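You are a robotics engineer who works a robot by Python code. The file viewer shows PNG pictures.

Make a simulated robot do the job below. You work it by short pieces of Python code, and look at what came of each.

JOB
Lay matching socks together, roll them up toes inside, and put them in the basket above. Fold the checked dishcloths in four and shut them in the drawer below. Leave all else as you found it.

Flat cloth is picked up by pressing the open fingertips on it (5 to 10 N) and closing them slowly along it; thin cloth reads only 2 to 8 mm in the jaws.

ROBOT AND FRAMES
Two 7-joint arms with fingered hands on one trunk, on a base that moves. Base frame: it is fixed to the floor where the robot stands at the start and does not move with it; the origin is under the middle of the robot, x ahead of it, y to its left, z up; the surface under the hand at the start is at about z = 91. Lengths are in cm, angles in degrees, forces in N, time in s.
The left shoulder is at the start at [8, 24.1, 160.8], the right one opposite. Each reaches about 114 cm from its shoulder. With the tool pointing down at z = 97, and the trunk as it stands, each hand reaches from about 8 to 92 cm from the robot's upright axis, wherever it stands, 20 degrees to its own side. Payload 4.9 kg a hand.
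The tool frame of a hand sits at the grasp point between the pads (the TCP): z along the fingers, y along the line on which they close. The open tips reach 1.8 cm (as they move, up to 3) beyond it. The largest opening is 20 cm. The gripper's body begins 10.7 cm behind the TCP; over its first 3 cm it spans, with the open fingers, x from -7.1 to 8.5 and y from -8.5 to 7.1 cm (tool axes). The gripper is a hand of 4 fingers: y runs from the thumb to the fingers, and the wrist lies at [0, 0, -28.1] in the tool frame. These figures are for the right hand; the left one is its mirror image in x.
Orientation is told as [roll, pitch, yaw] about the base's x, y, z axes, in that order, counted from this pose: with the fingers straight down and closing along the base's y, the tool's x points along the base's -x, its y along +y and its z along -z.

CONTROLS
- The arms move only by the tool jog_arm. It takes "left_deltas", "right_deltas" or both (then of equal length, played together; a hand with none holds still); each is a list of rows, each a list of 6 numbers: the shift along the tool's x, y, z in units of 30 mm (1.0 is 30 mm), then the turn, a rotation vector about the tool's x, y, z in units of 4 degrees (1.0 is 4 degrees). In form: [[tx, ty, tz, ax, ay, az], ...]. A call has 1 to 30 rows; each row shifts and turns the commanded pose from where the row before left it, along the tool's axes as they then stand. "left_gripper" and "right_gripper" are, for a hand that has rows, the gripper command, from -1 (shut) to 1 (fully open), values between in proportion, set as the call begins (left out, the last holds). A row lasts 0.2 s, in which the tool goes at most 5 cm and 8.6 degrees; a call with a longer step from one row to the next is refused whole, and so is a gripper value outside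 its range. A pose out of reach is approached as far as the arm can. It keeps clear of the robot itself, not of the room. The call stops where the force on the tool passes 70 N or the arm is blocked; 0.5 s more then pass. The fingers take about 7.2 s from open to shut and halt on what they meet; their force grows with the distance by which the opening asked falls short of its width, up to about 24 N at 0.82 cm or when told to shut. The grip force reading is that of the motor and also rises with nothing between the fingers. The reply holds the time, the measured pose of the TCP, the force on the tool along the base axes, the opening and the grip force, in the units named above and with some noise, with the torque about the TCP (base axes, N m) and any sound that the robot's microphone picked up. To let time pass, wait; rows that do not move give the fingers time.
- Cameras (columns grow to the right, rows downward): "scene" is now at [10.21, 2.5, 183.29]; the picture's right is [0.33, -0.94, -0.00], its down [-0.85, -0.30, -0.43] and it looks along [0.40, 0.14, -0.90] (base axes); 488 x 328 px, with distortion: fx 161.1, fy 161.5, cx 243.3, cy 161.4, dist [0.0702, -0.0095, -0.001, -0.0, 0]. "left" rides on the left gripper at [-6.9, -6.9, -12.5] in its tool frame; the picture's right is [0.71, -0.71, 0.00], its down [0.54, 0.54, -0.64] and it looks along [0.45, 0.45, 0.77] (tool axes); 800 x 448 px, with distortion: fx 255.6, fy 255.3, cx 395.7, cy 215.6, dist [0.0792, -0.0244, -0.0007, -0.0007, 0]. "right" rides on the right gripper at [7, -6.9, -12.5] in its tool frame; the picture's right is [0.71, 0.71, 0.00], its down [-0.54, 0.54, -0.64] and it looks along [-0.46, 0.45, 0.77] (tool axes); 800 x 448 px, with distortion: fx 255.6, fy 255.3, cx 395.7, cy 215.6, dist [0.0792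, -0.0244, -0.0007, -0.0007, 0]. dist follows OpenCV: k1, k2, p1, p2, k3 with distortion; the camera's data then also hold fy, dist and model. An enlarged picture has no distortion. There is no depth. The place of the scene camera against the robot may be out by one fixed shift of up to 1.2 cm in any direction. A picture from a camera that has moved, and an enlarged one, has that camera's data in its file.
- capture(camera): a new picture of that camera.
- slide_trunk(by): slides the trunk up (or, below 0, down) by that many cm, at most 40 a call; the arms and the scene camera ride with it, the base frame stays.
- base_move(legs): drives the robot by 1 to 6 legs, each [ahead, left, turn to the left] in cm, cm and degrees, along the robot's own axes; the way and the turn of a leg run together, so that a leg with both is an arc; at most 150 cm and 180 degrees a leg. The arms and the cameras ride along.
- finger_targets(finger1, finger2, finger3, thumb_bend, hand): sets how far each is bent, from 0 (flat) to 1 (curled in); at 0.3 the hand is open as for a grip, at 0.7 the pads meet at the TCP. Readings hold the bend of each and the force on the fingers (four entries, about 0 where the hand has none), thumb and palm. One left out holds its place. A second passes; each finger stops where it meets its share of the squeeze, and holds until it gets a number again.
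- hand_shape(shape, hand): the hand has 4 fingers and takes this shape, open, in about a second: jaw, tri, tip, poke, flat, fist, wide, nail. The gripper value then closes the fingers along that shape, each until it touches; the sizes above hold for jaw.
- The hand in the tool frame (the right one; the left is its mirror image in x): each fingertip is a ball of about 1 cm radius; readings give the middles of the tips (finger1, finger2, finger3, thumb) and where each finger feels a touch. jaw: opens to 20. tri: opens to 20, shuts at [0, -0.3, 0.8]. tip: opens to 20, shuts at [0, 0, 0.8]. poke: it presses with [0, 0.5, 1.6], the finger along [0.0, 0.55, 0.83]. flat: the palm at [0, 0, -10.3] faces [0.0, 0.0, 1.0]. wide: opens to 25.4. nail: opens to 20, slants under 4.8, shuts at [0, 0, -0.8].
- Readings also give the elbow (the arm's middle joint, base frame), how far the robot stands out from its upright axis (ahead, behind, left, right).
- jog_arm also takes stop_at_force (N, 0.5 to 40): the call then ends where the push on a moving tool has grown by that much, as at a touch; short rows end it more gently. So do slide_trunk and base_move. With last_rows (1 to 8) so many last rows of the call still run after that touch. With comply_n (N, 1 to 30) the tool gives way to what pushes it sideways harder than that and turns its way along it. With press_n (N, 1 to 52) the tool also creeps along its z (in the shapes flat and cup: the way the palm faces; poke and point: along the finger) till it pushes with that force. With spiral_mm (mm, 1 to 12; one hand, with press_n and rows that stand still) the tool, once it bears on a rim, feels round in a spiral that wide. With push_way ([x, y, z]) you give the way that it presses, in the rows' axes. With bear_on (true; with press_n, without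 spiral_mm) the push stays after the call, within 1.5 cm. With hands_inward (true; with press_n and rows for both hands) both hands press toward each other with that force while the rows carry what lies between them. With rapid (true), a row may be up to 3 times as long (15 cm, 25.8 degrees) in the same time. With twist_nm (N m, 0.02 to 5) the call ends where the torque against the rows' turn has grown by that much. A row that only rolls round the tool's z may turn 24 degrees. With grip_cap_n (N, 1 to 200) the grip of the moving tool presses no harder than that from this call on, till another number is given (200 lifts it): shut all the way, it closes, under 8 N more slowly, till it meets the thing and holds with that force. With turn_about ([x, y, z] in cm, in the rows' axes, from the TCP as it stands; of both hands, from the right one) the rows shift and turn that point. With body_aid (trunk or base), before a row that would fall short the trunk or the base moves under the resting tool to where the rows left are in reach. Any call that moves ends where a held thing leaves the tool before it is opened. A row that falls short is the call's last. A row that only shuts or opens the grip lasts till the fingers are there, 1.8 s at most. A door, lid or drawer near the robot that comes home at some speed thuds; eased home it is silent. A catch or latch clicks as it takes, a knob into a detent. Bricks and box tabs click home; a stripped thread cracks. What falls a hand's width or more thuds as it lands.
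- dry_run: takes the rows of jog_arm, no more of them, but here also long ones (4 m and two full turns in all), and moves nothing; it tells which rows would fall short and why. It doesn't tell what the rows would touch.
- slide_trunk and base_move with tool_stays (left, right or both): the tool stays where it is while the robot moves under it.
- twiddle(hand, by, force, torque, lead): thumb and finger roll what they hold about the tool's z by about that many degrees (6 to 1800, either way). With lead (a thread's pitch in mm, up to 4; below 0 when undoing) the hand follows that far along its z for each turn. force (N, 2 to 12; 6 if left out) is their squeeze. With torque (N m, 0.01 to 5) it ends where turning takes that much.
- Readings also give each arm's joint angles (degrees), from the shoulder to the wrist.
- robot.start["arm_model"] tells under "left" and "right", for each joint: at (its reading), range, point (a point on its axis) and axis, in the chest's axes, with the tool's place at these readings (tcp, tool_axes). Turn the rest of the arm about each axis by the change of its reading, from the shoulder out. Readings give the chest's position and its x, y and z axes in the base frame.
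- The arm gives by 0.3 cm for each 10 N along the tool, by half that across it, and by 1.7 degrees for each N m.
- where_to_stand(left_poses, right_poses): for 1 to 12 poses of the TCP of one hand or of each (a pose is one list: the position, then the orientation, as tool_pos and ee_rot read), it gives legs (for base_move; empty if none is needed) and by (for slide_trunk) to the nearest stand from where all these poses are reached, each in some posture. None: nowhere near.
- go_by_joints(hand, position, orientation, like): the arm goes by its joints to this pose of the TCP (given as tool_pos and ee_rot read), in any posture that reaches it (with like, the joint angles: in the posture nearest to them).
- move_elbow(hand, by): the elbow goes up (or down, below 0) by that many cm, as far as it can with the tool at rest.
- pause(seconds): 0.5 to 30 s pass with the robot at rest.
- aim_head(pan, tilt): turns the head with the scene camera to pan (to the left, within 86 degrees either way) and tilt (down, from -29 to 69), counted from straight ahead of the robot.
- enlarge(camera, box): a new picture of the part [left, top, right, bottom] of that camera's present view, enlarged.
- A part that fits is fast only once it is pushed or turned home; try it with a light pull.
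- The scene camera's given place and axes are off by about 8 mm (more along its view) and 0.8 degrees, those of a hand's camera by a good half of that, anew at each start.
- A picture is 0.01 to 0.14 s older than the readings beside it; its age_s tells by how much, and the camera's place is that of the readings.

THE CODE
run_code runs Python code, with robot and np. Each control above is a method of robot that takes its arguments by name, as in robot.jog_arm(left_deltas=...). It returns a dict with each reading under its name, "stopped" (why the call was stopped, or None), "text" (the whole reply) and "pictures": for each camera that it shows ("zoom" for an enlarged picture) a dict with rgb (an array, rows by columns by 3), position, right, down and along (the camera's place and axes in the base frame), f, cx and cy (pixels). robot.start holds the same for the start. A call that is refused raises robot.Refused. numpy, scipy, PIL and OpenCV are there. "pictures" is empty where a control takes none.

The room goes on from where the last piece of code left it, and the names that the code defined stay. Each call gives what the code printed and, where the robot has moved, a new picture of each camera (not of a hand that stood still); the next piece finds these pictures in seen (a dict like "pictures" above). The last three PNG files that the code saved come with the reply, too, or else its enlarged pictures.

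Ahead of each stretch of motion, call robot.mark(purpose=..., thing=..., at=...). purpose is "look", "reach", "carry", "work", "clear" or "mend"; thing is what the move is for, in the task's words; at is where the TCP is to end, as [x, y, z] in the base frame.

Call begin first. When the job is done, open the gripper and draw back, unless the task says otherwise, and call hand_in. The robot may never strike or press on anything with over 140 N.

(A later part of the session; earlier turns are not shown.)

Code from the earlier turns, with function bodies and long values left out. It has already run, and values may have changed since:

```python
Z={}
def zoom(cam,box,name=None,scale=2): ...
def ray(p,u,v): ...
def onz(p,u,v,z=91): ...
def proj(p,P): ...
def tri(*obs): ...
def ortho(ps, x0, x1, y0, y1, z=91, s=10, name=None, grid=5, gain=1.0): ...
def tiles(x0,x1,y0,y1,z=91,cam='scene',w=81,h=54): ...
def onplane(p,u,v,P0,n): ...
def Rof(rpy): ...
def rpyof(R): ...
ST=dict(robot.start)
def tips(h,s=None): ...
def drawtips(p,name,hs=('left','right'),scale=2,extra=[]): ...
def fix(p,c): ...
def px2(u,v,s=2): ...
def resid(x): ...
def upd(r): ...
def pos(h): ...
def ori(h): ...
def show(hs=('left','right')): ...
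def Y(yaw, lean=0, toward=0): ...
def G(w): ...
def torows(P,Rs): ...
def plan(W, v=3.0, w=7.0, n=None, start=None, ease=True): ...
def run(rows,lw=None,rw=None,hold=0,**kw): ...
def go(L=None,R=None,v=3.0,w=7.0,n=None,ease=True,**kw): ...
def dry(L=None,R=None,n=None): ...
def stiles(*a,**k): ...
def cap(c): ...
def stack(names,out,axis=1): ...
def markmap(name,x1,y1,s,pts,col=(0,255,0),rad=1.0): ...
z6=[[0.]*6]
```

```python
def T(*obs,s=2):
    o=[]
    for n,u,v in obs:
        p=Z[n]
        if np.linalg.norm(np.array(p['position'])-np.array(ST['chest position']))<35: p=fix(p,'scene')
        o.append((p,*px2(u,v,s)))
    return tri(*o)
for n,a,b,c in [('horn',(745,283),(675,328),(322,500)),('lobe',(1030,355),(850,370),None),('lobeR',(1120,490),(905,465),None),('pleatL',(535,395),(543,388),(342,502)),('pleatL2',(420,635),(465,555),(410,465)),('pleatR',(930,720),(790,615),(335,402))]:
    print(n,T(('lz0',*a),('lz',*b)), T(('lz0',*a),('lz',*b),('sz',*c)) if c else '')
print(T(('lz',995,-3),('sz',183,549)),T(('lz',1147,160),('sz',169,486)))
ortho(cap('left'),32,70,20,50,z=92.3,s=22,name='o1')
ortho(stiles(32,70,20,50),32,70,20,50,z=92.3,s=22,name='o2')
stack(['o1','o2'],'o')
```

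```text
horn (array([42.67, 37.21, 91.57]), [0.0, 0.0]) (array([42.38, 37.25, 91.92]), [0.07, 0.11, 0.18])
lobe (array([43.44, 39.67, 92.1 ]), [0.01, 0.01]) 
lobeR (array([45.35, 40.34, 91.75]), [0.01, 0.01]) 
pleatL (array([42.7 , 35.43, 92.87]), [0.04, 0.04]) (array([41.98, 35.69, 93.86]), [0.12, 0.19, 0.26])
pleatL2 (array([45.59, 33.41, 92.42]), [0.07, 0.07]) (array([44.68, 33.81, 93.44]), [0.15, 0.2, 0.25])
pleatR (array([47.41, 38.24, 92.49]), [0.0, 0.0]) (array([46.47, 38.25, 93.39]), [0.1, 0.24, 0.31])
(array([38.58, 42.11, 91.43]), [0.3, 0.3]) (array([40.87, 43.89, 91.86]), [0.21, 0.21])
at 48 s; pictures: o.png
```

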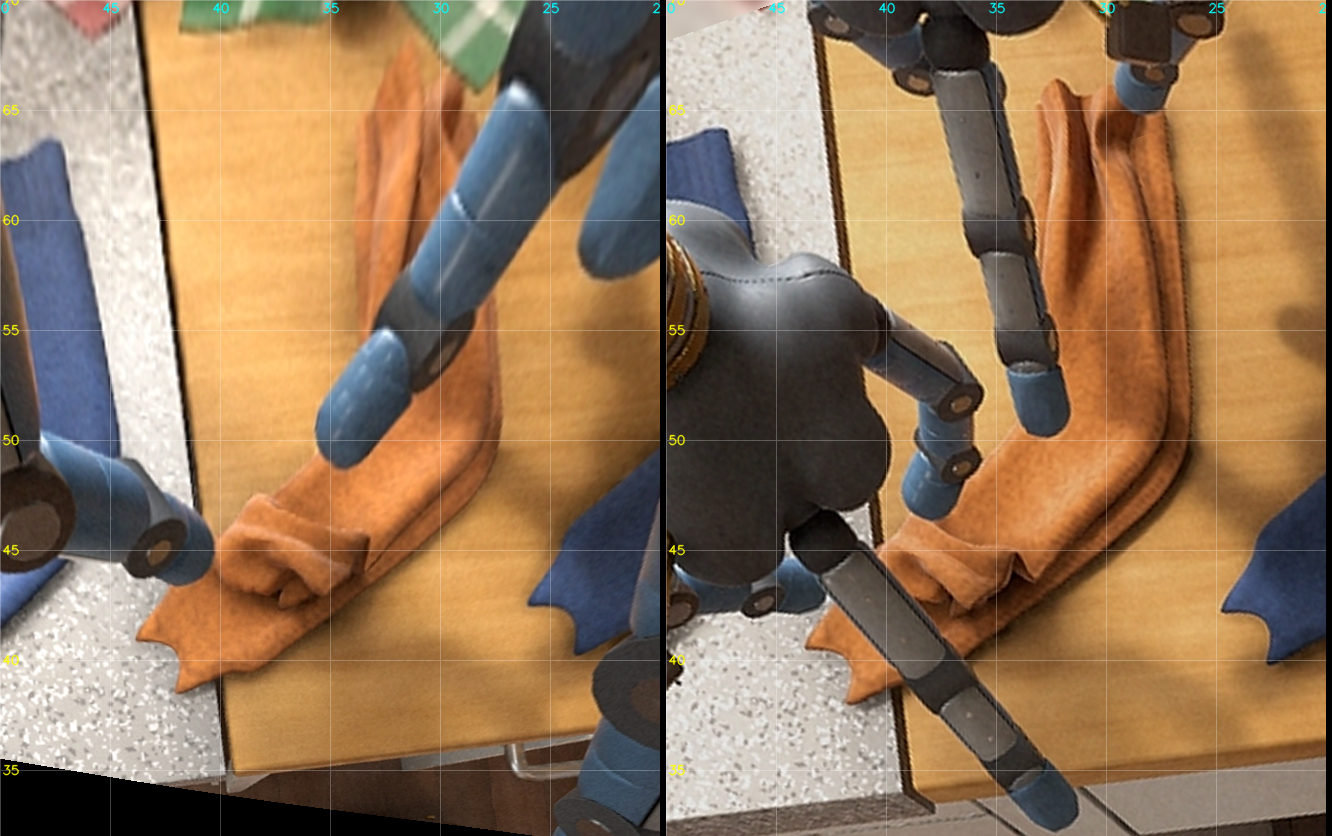

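```python
robot.mark(purpose='mend',thing='orange socks',at=[44.9,35.65,93.5])
r=go(L=[((43.8,37.6,99),None),((44.9,35.65,97),None),((44.9,35.65,93.9),None)],R=[((58,15,103),None),((53,-2,104),None),((50,-12,104),None)],v=3.5)
r=run({'left':z6*4},press_n=3)
show(['left'])
zoom('left',[300,80,500,280],'lz0',1)
uo=np.array([.6,-.8,0])
r=go(L=[(pos('left')-uo*2.5,None)],lw=9.5,n=9,ease=False,hold=1)
show(['left'])
zoom('left',[280,60,540,300],'lz',2)
```

```text
t 53.6 stopped None
  left p [44.95, 35.63, 93.9] rpy [0.0, 0.1, -143.5] F [-0.8, -1.0, 1.9] w 4.52 g 0.0 ff [0.0, 0.0, 0.0, 0.0, 0.0, 0.1]
     j [-73.7, -34.2, 61.1, 113.0, 29.5, -94.0, -33.7] elb [4.9, 47.7, 122.7] tips [[-14.61, 0.01, -1.41], [-0.06, 3.37, 0.91], [14.46, 0.03, -1.21], [0.01, -3.13, 0.8]]
t 55.7 stopped None
  left p [43.39, 37.69, 93.88] rpy [0.0, 0.1, -143.4] F [-0.8, -1.2, 1.4] w 9.42 g 0.1 ff [0.1, 0.0, 0.0, 0.0, 0.1, 0.1]
     j [-70.5, -36.5, 59.5, 114.0, 30.7, -92.7, -34.9] elb [3.1, 48.7, 123.6] tips [[-14.61, 0.01, -1.41], [-0.04, 5.64, 0.78], [14.46, 0.03, -1.21], [0.0, -5.71, 0.87]]
at 56 s; pictures: scene, right, left, lz0.png, lz.png
```

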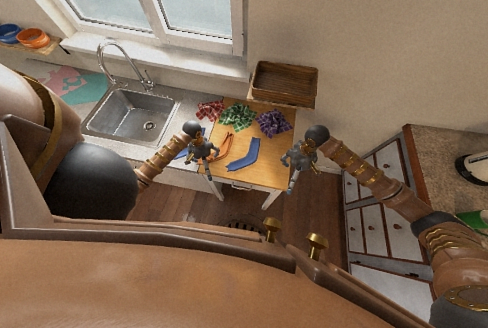

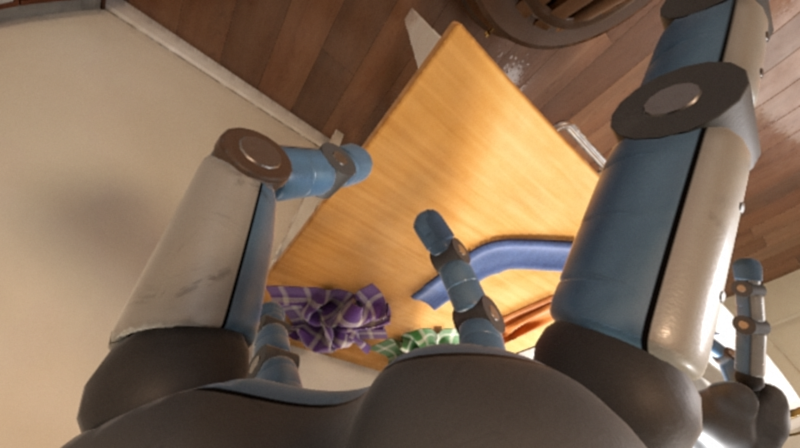

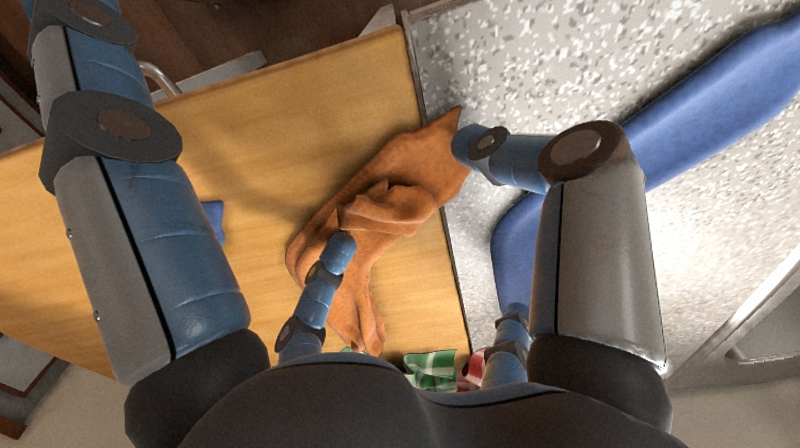

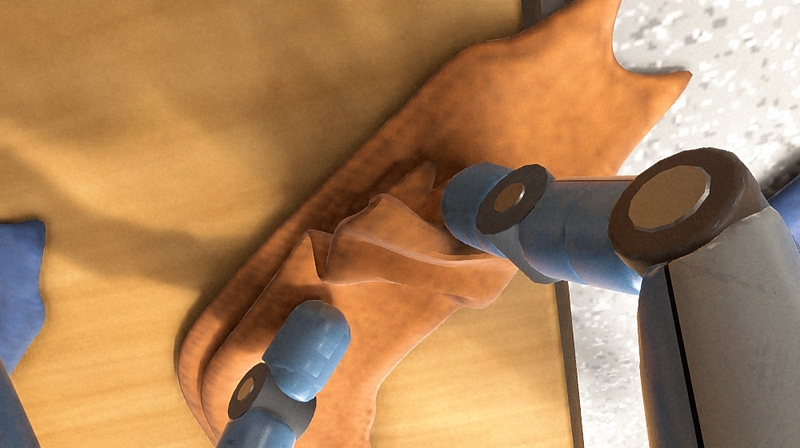

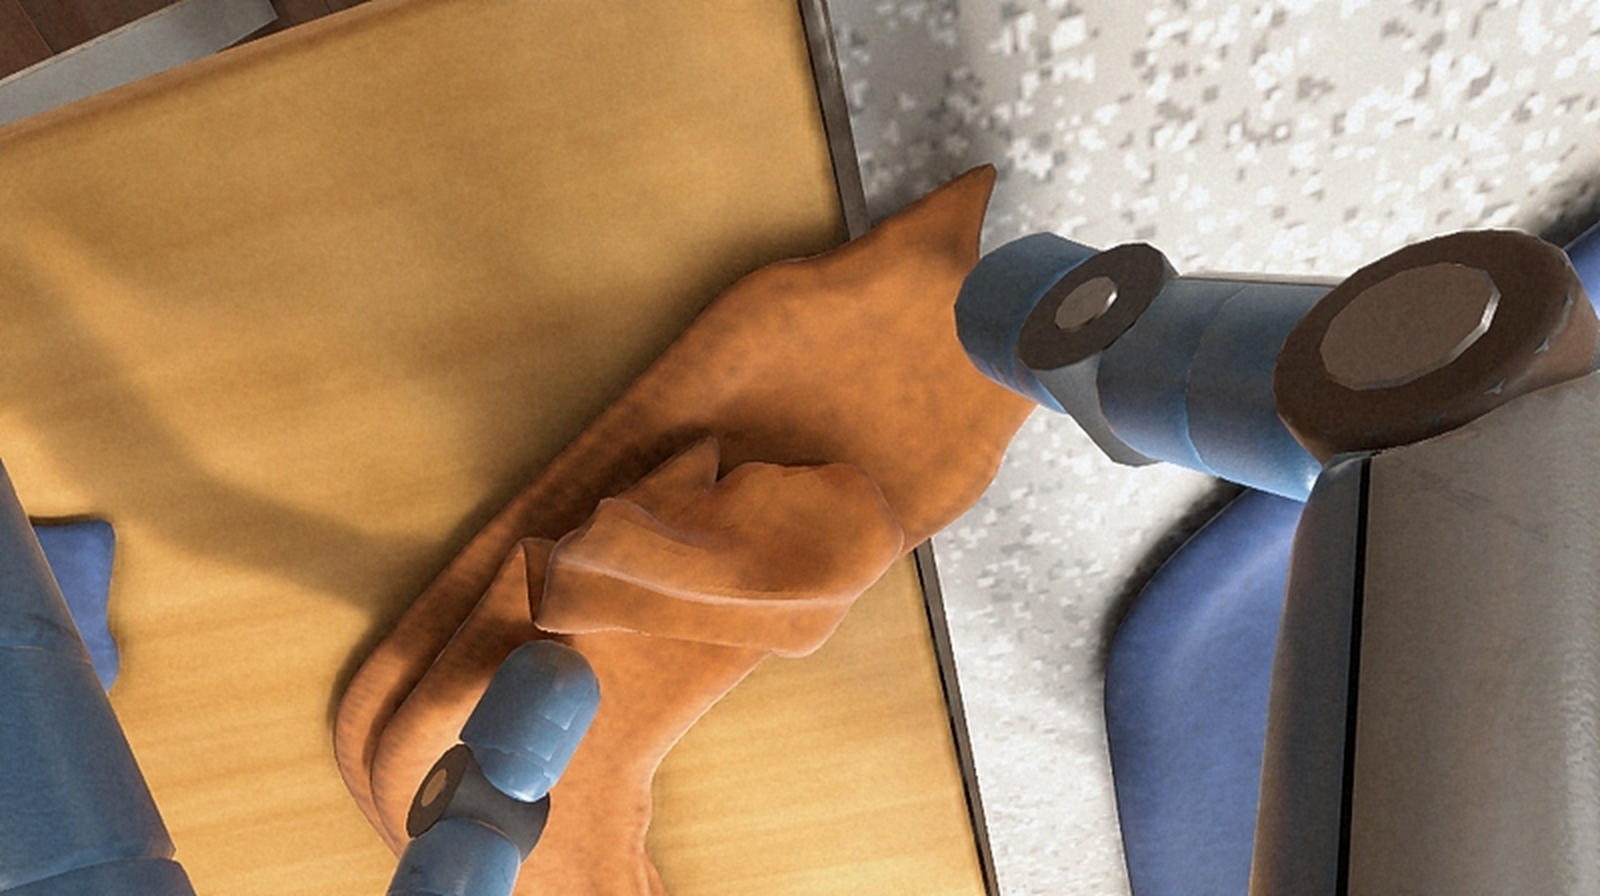

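```python
robot.mark(purpose='mend',thing='orange socks',at=[45.2,35.8,93.4])
r=go(L=[((43.8,37.3,96.6),None),((45.2,35.8,96.6),None),((45.2,35.8,93.6),None)],lw=3.6,n=13)
r=run({'left':z6*5},press_n=6)
show(['left'])
zoom('left',[300,80,500,280],'lz0',1)
r=go(L=[(pos('left')-uo*2.5,None)],lw=8.6,n=9,ease=False,hold=1,press_n=5)
show(['left'])
zoom('left',[280,60,540,300],'lz',2)
```

```text
t 60.1 stopped None
  left p [45.19, 35.78, 93.4] rpy [-0.2, 0.1, -143.5] F [-1.2, -0.1, 5.0] w 3.55 g 0.0 ff [0.0, 0.0, 0.0, 0.0, 0.1, 0.0]
     j [-73.9, -33.7, 61.5, 112.0, 29.0, -93.8, -34.3] elb [5.1, 47.3, 122.5] tips [[-14.6, -0.02, -1.32], [0.05, 2.74, 0.78], [14.51, -0.01, -1.26], [-0.07, -2.68, 0.76]]
t 62.3 stopped None
  left p [43.79, 37.67, 93.22] rpy [0.6, 0.1, -143.5] F [-0.7, -2.2, 5.5] w 8.34 g 0.2 ff [0.0, 0.0, 0.0, 0.0, 0.1, 0.0]
     j [-70.4, -35.8, 59.7, 112.8, 30.6, -91.7, -35.9] elb [3.2, 48.3, 123.3] tips [[-14.6, -0.02, -1.32], [-0.06, 5.16, 0.97], [14.51, -0.01, -1.26], [-0.02, -5.3, 0.79]]
at 62 s; pictures: scene, left, lz0.png, lz.png
```

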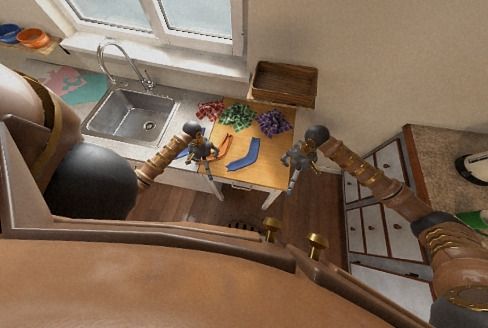

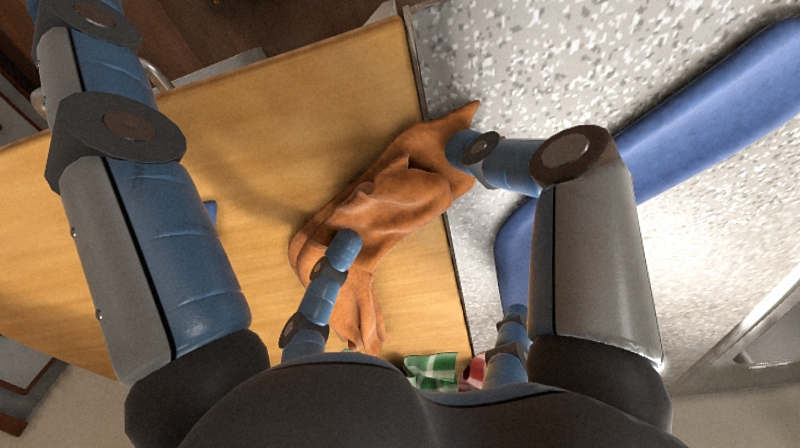

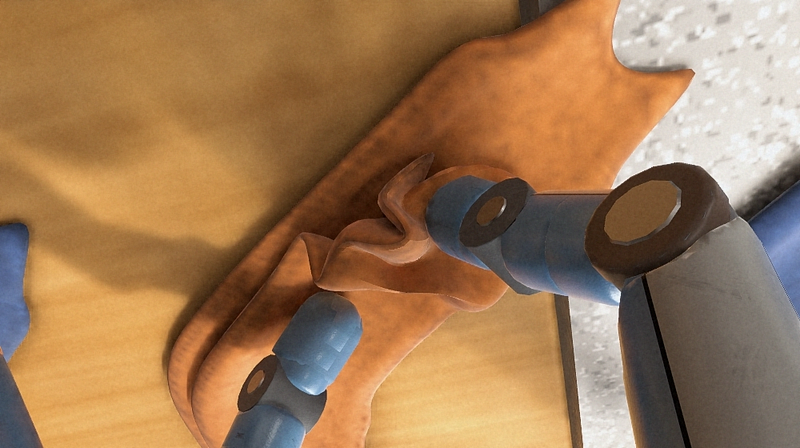

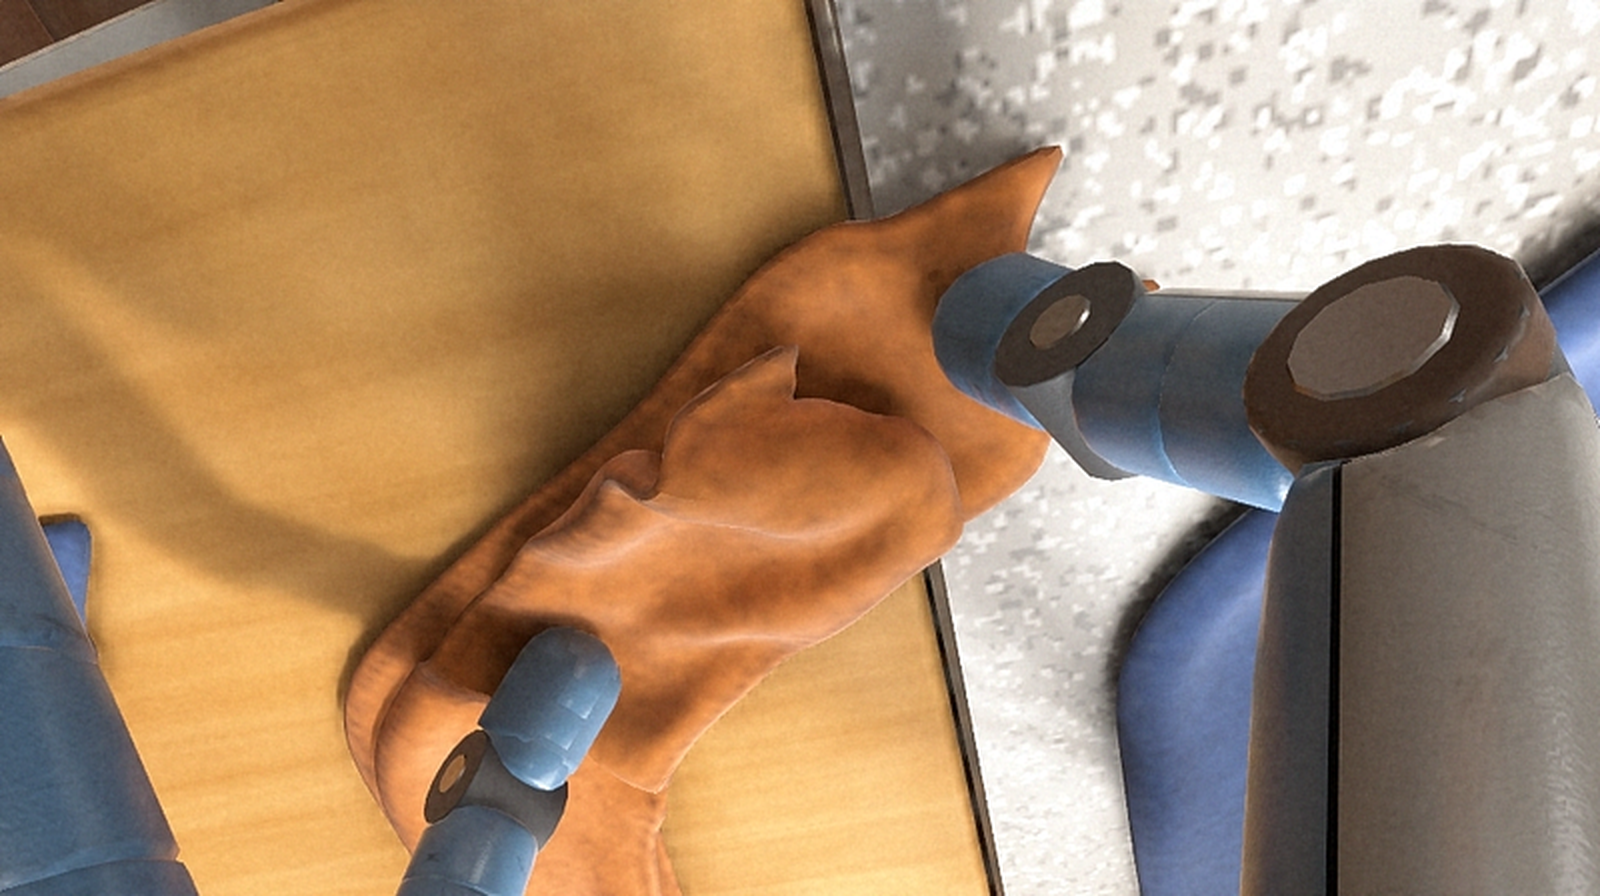

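```python
robot.mark(purpose='reach',thing='blue sock',at=[62.0,50.5,92.6])
r=go(L=[((44.5,38.2,98),None),((53,44.5,101),Y(-158)),((61.6,50.2,99),Y(-172.4)),((62.0,50.5,93.6),None)],lw=5.7,v=2.8)
show(['left'])
ortho(cap('left'),45,80,38,62,z=90.9,s=22,name='o1');markmap('o1',80,62,22,tips('left'))
ortho(stiles(32,72,20,50),32,72,20,50,z=92.0,s=19,name='o2')
stack(['o1','o2'],'o')
```

```text
t 68.6 stopped None
  left p [61.88, 50.64, 93.34] rpy [-0.3, -0.5, -172.1] F [0.2, -1.7, 0.7] w 5.66 g 0.1 ff [0.0, 0.0, 0.1, 0.1, 0.1, 0.0]
     j [-7.8, 24.8, 49.5, 79.5, -19.1, -95.9, -123.1] elb [29.5, 24.3, 121.3] tips [[-14.6, -0.02, -1.32], [0.04, 3.75, 0.77], [14.51, -0.01, -1.26], [0.01, -3.74, 0.81]]
at 69 s; pictures: scene, left, o.png
```

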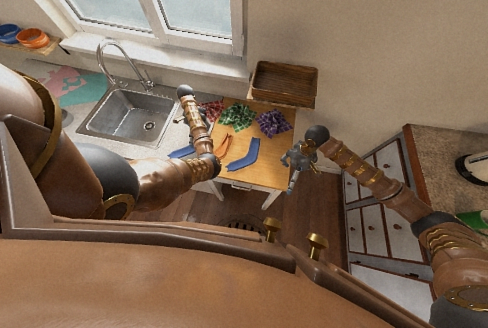

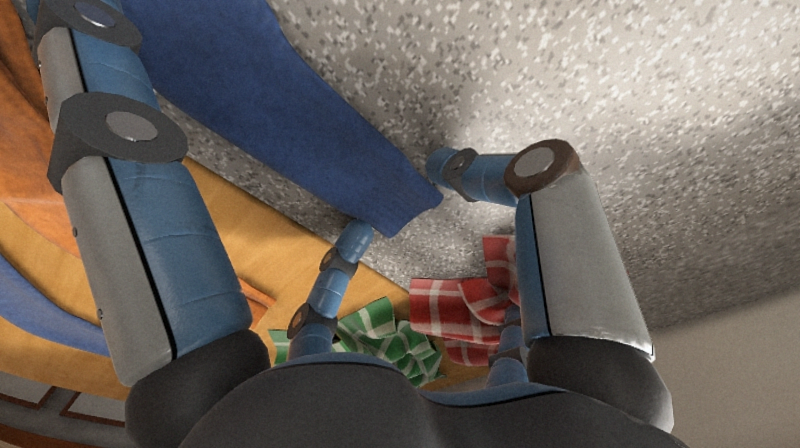

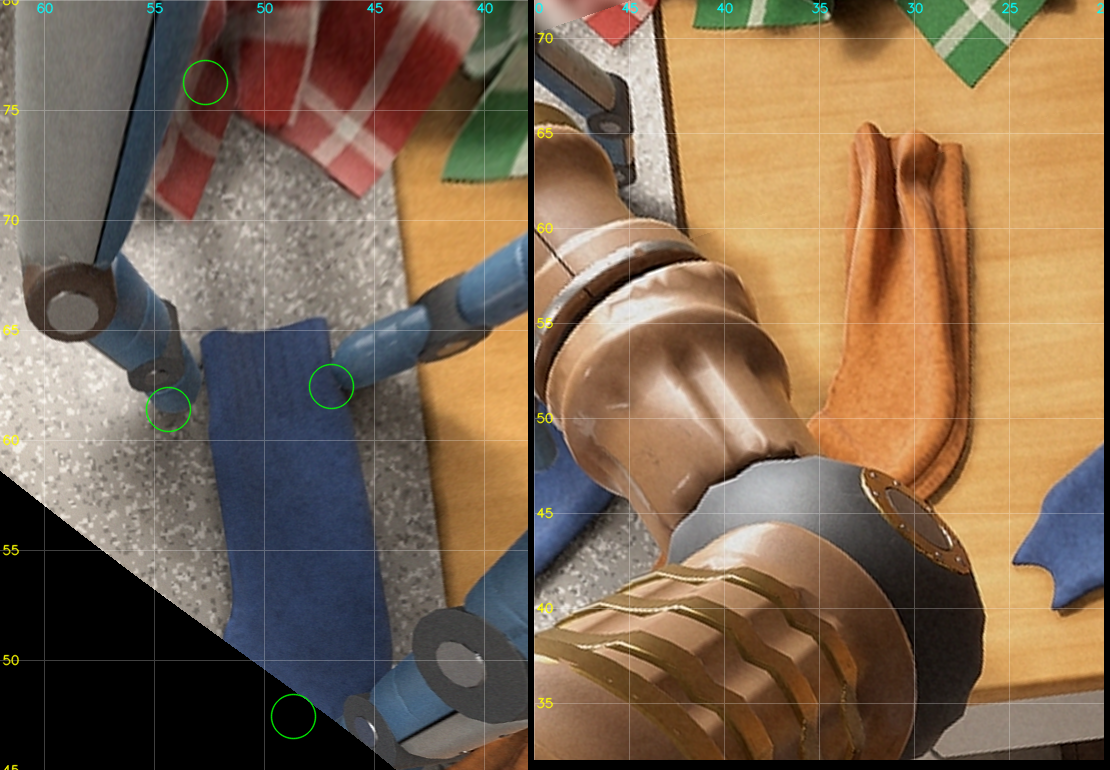

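```python
r=go(L=[((62.1,50.15,93.0),Y(-172.4))],n=2)
r=run({'left':z6*5},press_n=5)
show(['left'])
robot.mark(purpose='work',thing='blue sock',at=list(pos('left')))
r=upd(robot.finger_targets(hand='left',finger1=0,finger3=0,finger2=0.73,thumb_bend=0.73))
show(['left']); print(ST['left_bend'])
zoom('left',[280,60,540,300],'lz',1)
```

```text
t 70.6 stopped None
  left p [62.14, 50.19, 93.09] rpy [0.0, 0.1, -172.6] F [-2.3, 1.0, 5.5] w 5.78 g 0.0 ff [0.0, 2.5, 0.0, 0.0, 2.0, 0.0]
     j [-8.0, 24.6, 49.4, 79.3, -18.3, -95.4, -123.1] elb [29.3, 24.3, 121.3] tips [[-14.6, -0.02, -1.32], [-0.1, 3.81, 0.81], [14.51, -0.01, -1.26], [0.01, -3.74, 0.81]]
t 71.8 stopped None
  left p [62.17, 50.31, 93.24] rpy [-0.6, 0.2, -172.6] F [-1.0, 2.6, 7.5] w 14.08 g 3.1 ff [0.0, 0.0, 0.0, 0.0, 6.4, 0.0]
     j [-8.2, 24.5, 49.2, 79.7, -18.6, -95.3, -122.9] elb [29.2, 24.2, 121.2] tips [[-14.97, 0.07, -1.66], [0.03, 3.21, 0.88], [14.06, 0.04, -1.04], [0.01, -3.06, 1.03]]
[0.0, 0.61, 0.0, 0.63]
at 72 s; pictures: scene, left, lz.png
```

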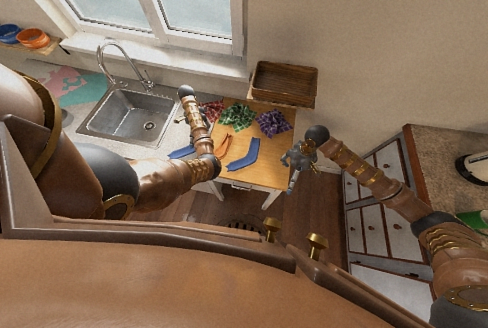

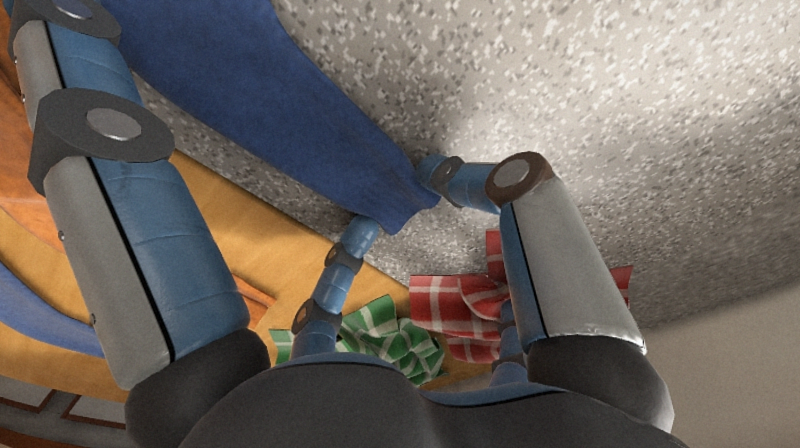

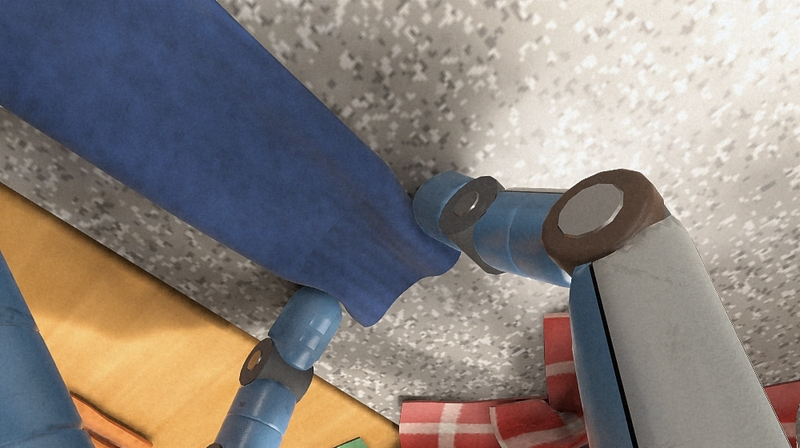

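```python
r=run({'left':[[0,0,-0.33/3,0,0,0]]+z6*5})
show(['left']); print(ST['left_bend'])
zoom('left',[280,60,540,300],'lz',1)
```

```text
t 73.5 stopped None
  left p [62.12, 50.2, 93.33] rpy [-0.2, 0.1, -172.5] F [-1.1, 0.7, 2.9] w 13.93 g 1.0 ff [0.0, 0.0, 0.0, 0.0, 2.3, 0.0]
     j [-8.2, 24.4, 49.3, 79.9, -18.3, -95.7, -123.0] elb [29.2, 24.2, 121.2] tips [[-14.97, 0.07, -1.66], [0.03, 3.21, 0.88], [14.06, 0.04, -1.04], [0.04, -2.07, 1.13]]
[0.0, 0.61, 0.0, 0.67]
at 74 s; pictures: scene, lz.png
```

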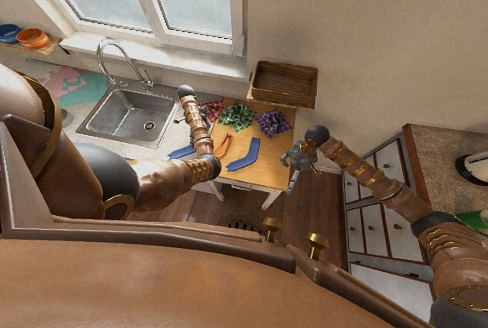

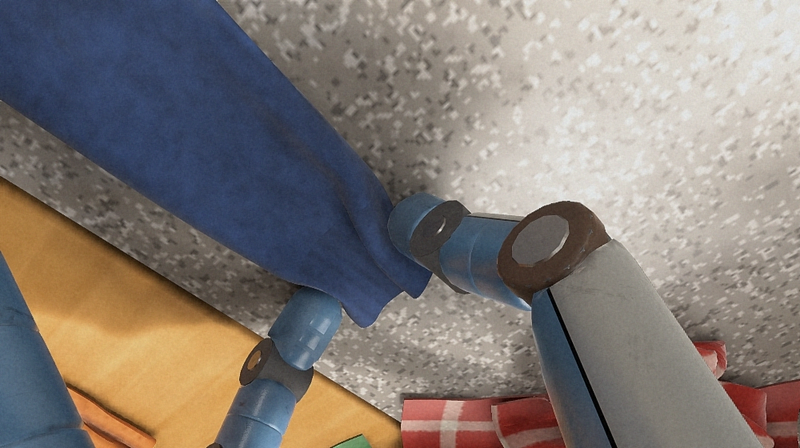

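```python
r=run({'left':[[0,0,-0.2/3,0,0,0]]})
r=upd(robot.finger_targets(hand='left',finger2=0.74,thumb_bend=0.74))
show(['left']); print(ST['left_bend']); print(r['text'])
zoom('left',[280,60,540,300],'lz',1)
```

```text
t 75.6 stopped None
  left p [62.14, 50.18, 93.46] rpy [0.0, 0.1, -172.6] F [-1.2, 0.5, 1.1] w 13.66 g 0.0 ff [0.0, 0.1, 0.1, 0.1, 0.0, 0.1]
     j [-8.2, 24.5, 49.3, 80.1, -18.2, -95.9, -123.0] elb [29.2, 24.2, 121.2] tips [[-14.97, 0.07, -1.66], [-0.07, 1.63, 0.9], [14.06, 0.04, -1.04], [0.02, -0.29, 0.39]]
[0.0, 0.67, 0.0, 0.73]
clock: 75.6
left_tool_pos: [62.14, 50.18, 93.46]
left_ee_rot: [0.0, 0.1, -172.6]
left_wrist_force: [-1.2, 0.5, 1.1]
left_mean force: [-1.04, 0.41, 0.94]
left_moment: [-0.06, -0.37, -0.32]
left_width: 13.66
left_grip_force: 0.0
left_shape: fingers
left_bend: [0.0, 0.67, 0.0, 0.73]
left_finger forces: [0.0, 0.1, 0.1, 0.1, 0.0, 0.1]
left_fingertips: [[-14.97, 0.07, -1.66], [-0.07, 1.63, 0.9], [14.06, 0.04, -1.04], [0.02, -0.29, 0.39]]
left_joint angles: [-8.2, 24.5, 49.3, 80.1, -18.2, -95.9, -123.0]
left_elbow: [29.2, 24.2, 121.2]
right_tool_pos: [50.01, -12.02, 103.89]
right_ee_rot: [-0.2, -0.1, 0.0]
right_wrist_force: [-0.4, -0.3, 0.0]
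right_mean force: [-0.36, -0.26, -0.1]
right_moment: [0.05, -0.12, -0.07]
right_width: 4.6
right_grip_force: 0.0
right_shape: tip
right_bend: [0.0, 0.61, 0.0, 0.61]
right_finger forces: [0.0, 0.1, 0.0, 0.1, 0.0, 0.1]
right_fingertips: [[14.64, -0.02, -1.28], [-0.02, 3.32, 0.77], [-14.58, 0.03, -1.31], [-0.02, -3.3, 0.79]]
right_joint angles: [55.0, 48.2, -106.5, 117.4, 45.7, -96.8, -24.0]
right_elbow: [29.9, -48.5, 130.09]
trunk travel left (down, up): [-62.6, 21.4]
robot x, y, heading: [-0.13, 0.09, -0.1]
stands out: [77.0, 30.0, 58.0, 57.0]
chest position: [0.63, 0.02, 160.77]
chest axes: [[1.0, -0.0001, -0.0039], [0.0001, 1.0, -0.0001], [0.0039, 0.0001, 1.0]]
head pan, tilt: [19.4, 64.6]
at 76 s; pictures: scene, lz.png
```

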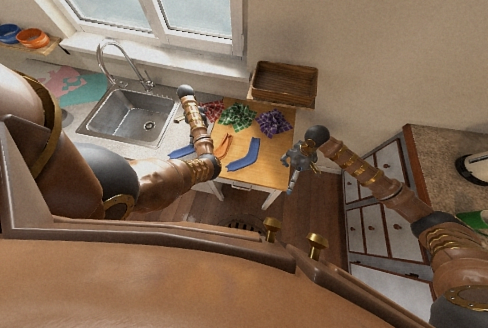

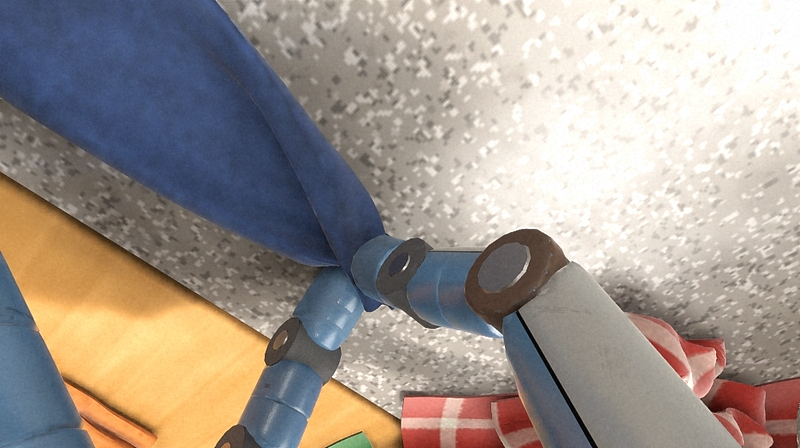

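```python
r=upd(robot.finger_targets(hand='left',finger2=0.8,thumb_bend=0.76))
show(['left']); print(ST['left_bend'])
zoom('left',[280,60,540,300],'lz',1)
```

```text
t 76.5 stopped None
  left p [62.14, 50.18, 93.46] rpy [0.0, 0.1, -172.6] F [-1.0, 0.5, 1.0] w 13.66 g 0.2 ff [0.1, 0.1, 0.0, 0.1, 0.0, 0.0]
     j [-8.2, 24.5, 49.3, 80.1, -18.2, -95.9, -123.0] elb [29.2, 24.2, 121.2] tips [[-14.97, 0.07, -1.66], [-0.04, 1.52, 0.9], [14.06, 0.04, -1.04], [0.02, -0.29, 0.39]]
[0.0, 0.67, 0.0, 0.72]
at 77 s; pictures: scene, lz.png
```

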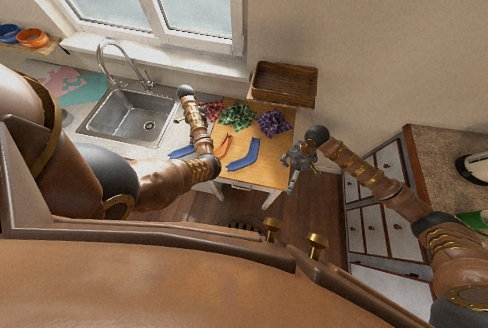

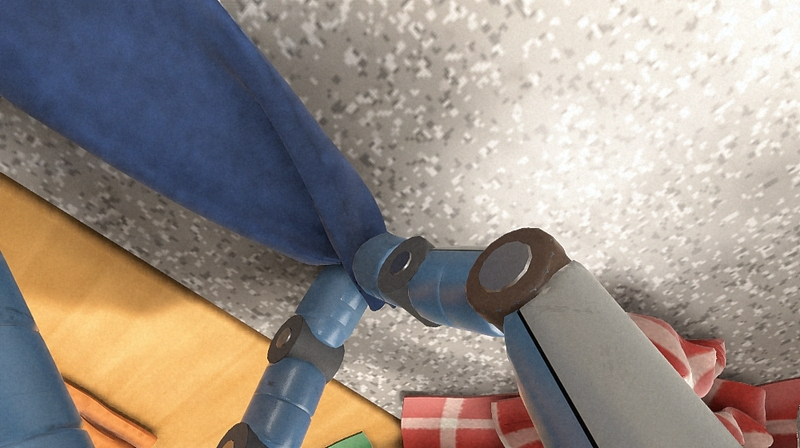

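```python
r=dry(L=[((60,50.5,101),None),((52,50,116),Y(-180)),((47,42,125),Y(-186)),((45,22,125),Y(-188)),((44,19,121),None),((66,13.5,95),Y(-175))])
robot.mark(purpose='carry',thing='blue sock',at=[66.3,13.1,94.3])
r=go(L=[((61.8,50.3,96),None),((59.5,50.5,102),None)],v=2)
show(['left'])
```

```text
every row is in reach
left fingertips at the last pose, as now bent (base frame): [[51.1, 12.2, 96.6], [66.2, 11.9, 94.0], [80.1, 14.7, 96.0], [66.0, 13.8, 94.5]]
t 81.4 stopped None
  left p [59.53, 50.42, 102.0] rpy [0.0, 0.2, -172.6] F [-0.1, 0.1, 0.9] w 12.65 g 0.0 ff [0.0, 0.0, 0.0, 0.0, 0.1, 0.1]
     j [-9.7, 23.5, 49.2, 93.7, -18.3, -108.3, -125.6] elb [28.6, 23.8, 120.9] tips [[-14.11, -0.07, -1.01], [-0.04, 1.52, 0.9], [13.97, -0.07, -0.99], [0.02, -0.29, 0.39]]
at 81 s; pictures: scene, left
```

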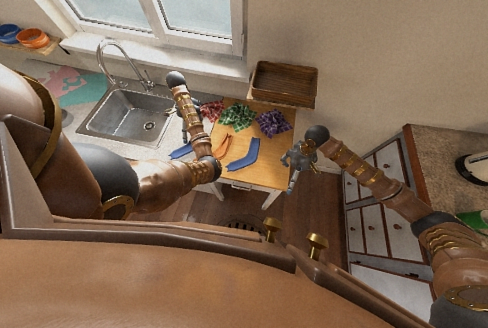

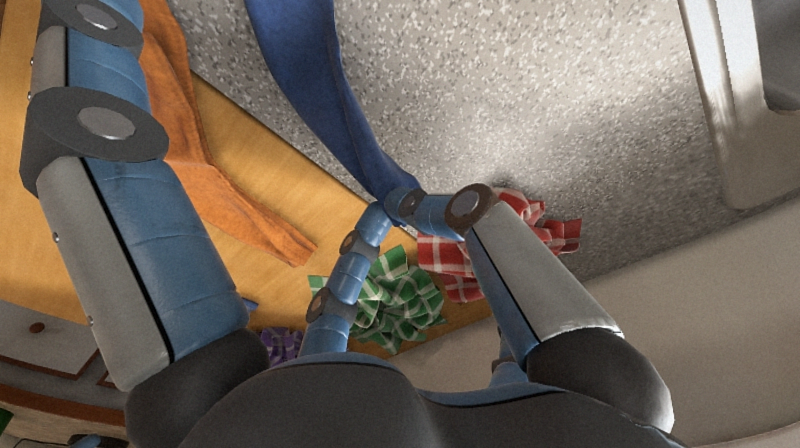

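```python
r=go(L=[((52,51,116),Y(-180)),((47,48,125),Y(-185)),((44,34,125.5),Y(-188)),((42,20.5,124),Y(-188))],v=3.2)
show(['left'])
zoom('scene',[180,110,300,200],'sz',2)
zoom('right',[500,150,800,400],'rz',1)
```

```text
t 90.6 stopped None
  left p [42.02, 20.6, 124.02] rpy [0.2, -0.1, 172.1] F [0.0, 0.5, 1.5] w 12.64 g 0.1 ff [0.0, 0.1, 0.1, 0.0, 0.1, 0.0]
     j [63.3, 73.6, -98.7, 143.7, 73.3, -98.1, -17.4] elb [30.9, 60.4, 147.6] tips [[-14.11, -0.07, -1.01], [-0.04, 1.52, 0.9], [13.97, -0.07, -0.99], [0.02, -0.29, 0.39]]
at 91 s; pictures: scene, left, sz.png, rz.png
```

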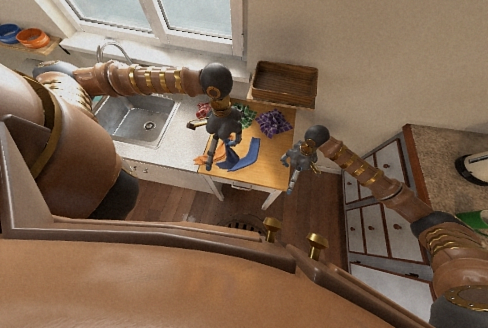

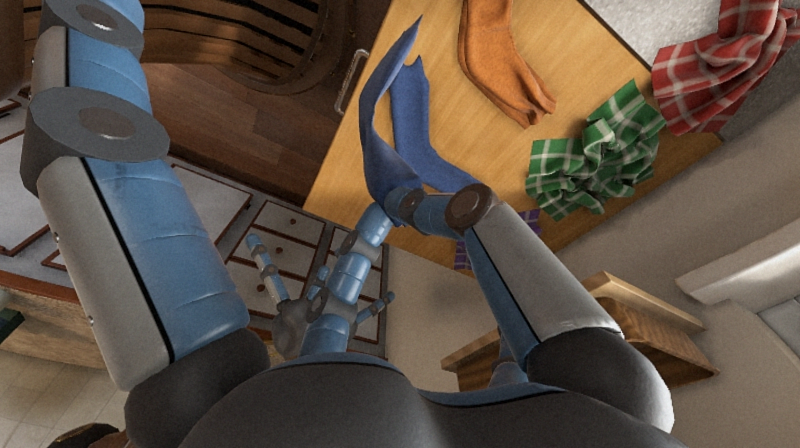

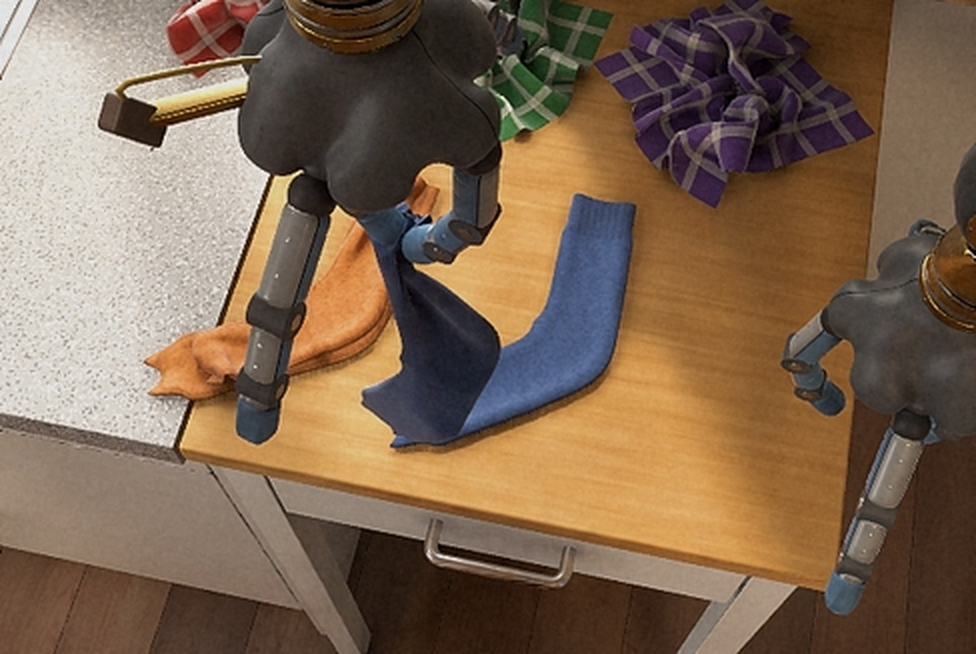

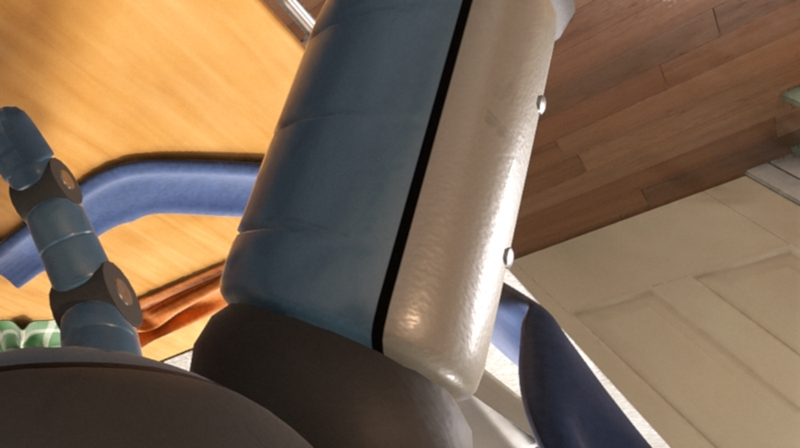

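```python
zoom('left',[320,0,480,160],'lz',2)
zoom('scene',[205,135,255,175],'sz',2)
zoom('left',[430,250,740,410],'lshelf',2)
PL2=cap('left'); Z['lcloth']=zoom('left',[510,0,800,230]); 
```

```text
at 96 s; pictures: lz.png, sz.png, lshelf.png
```

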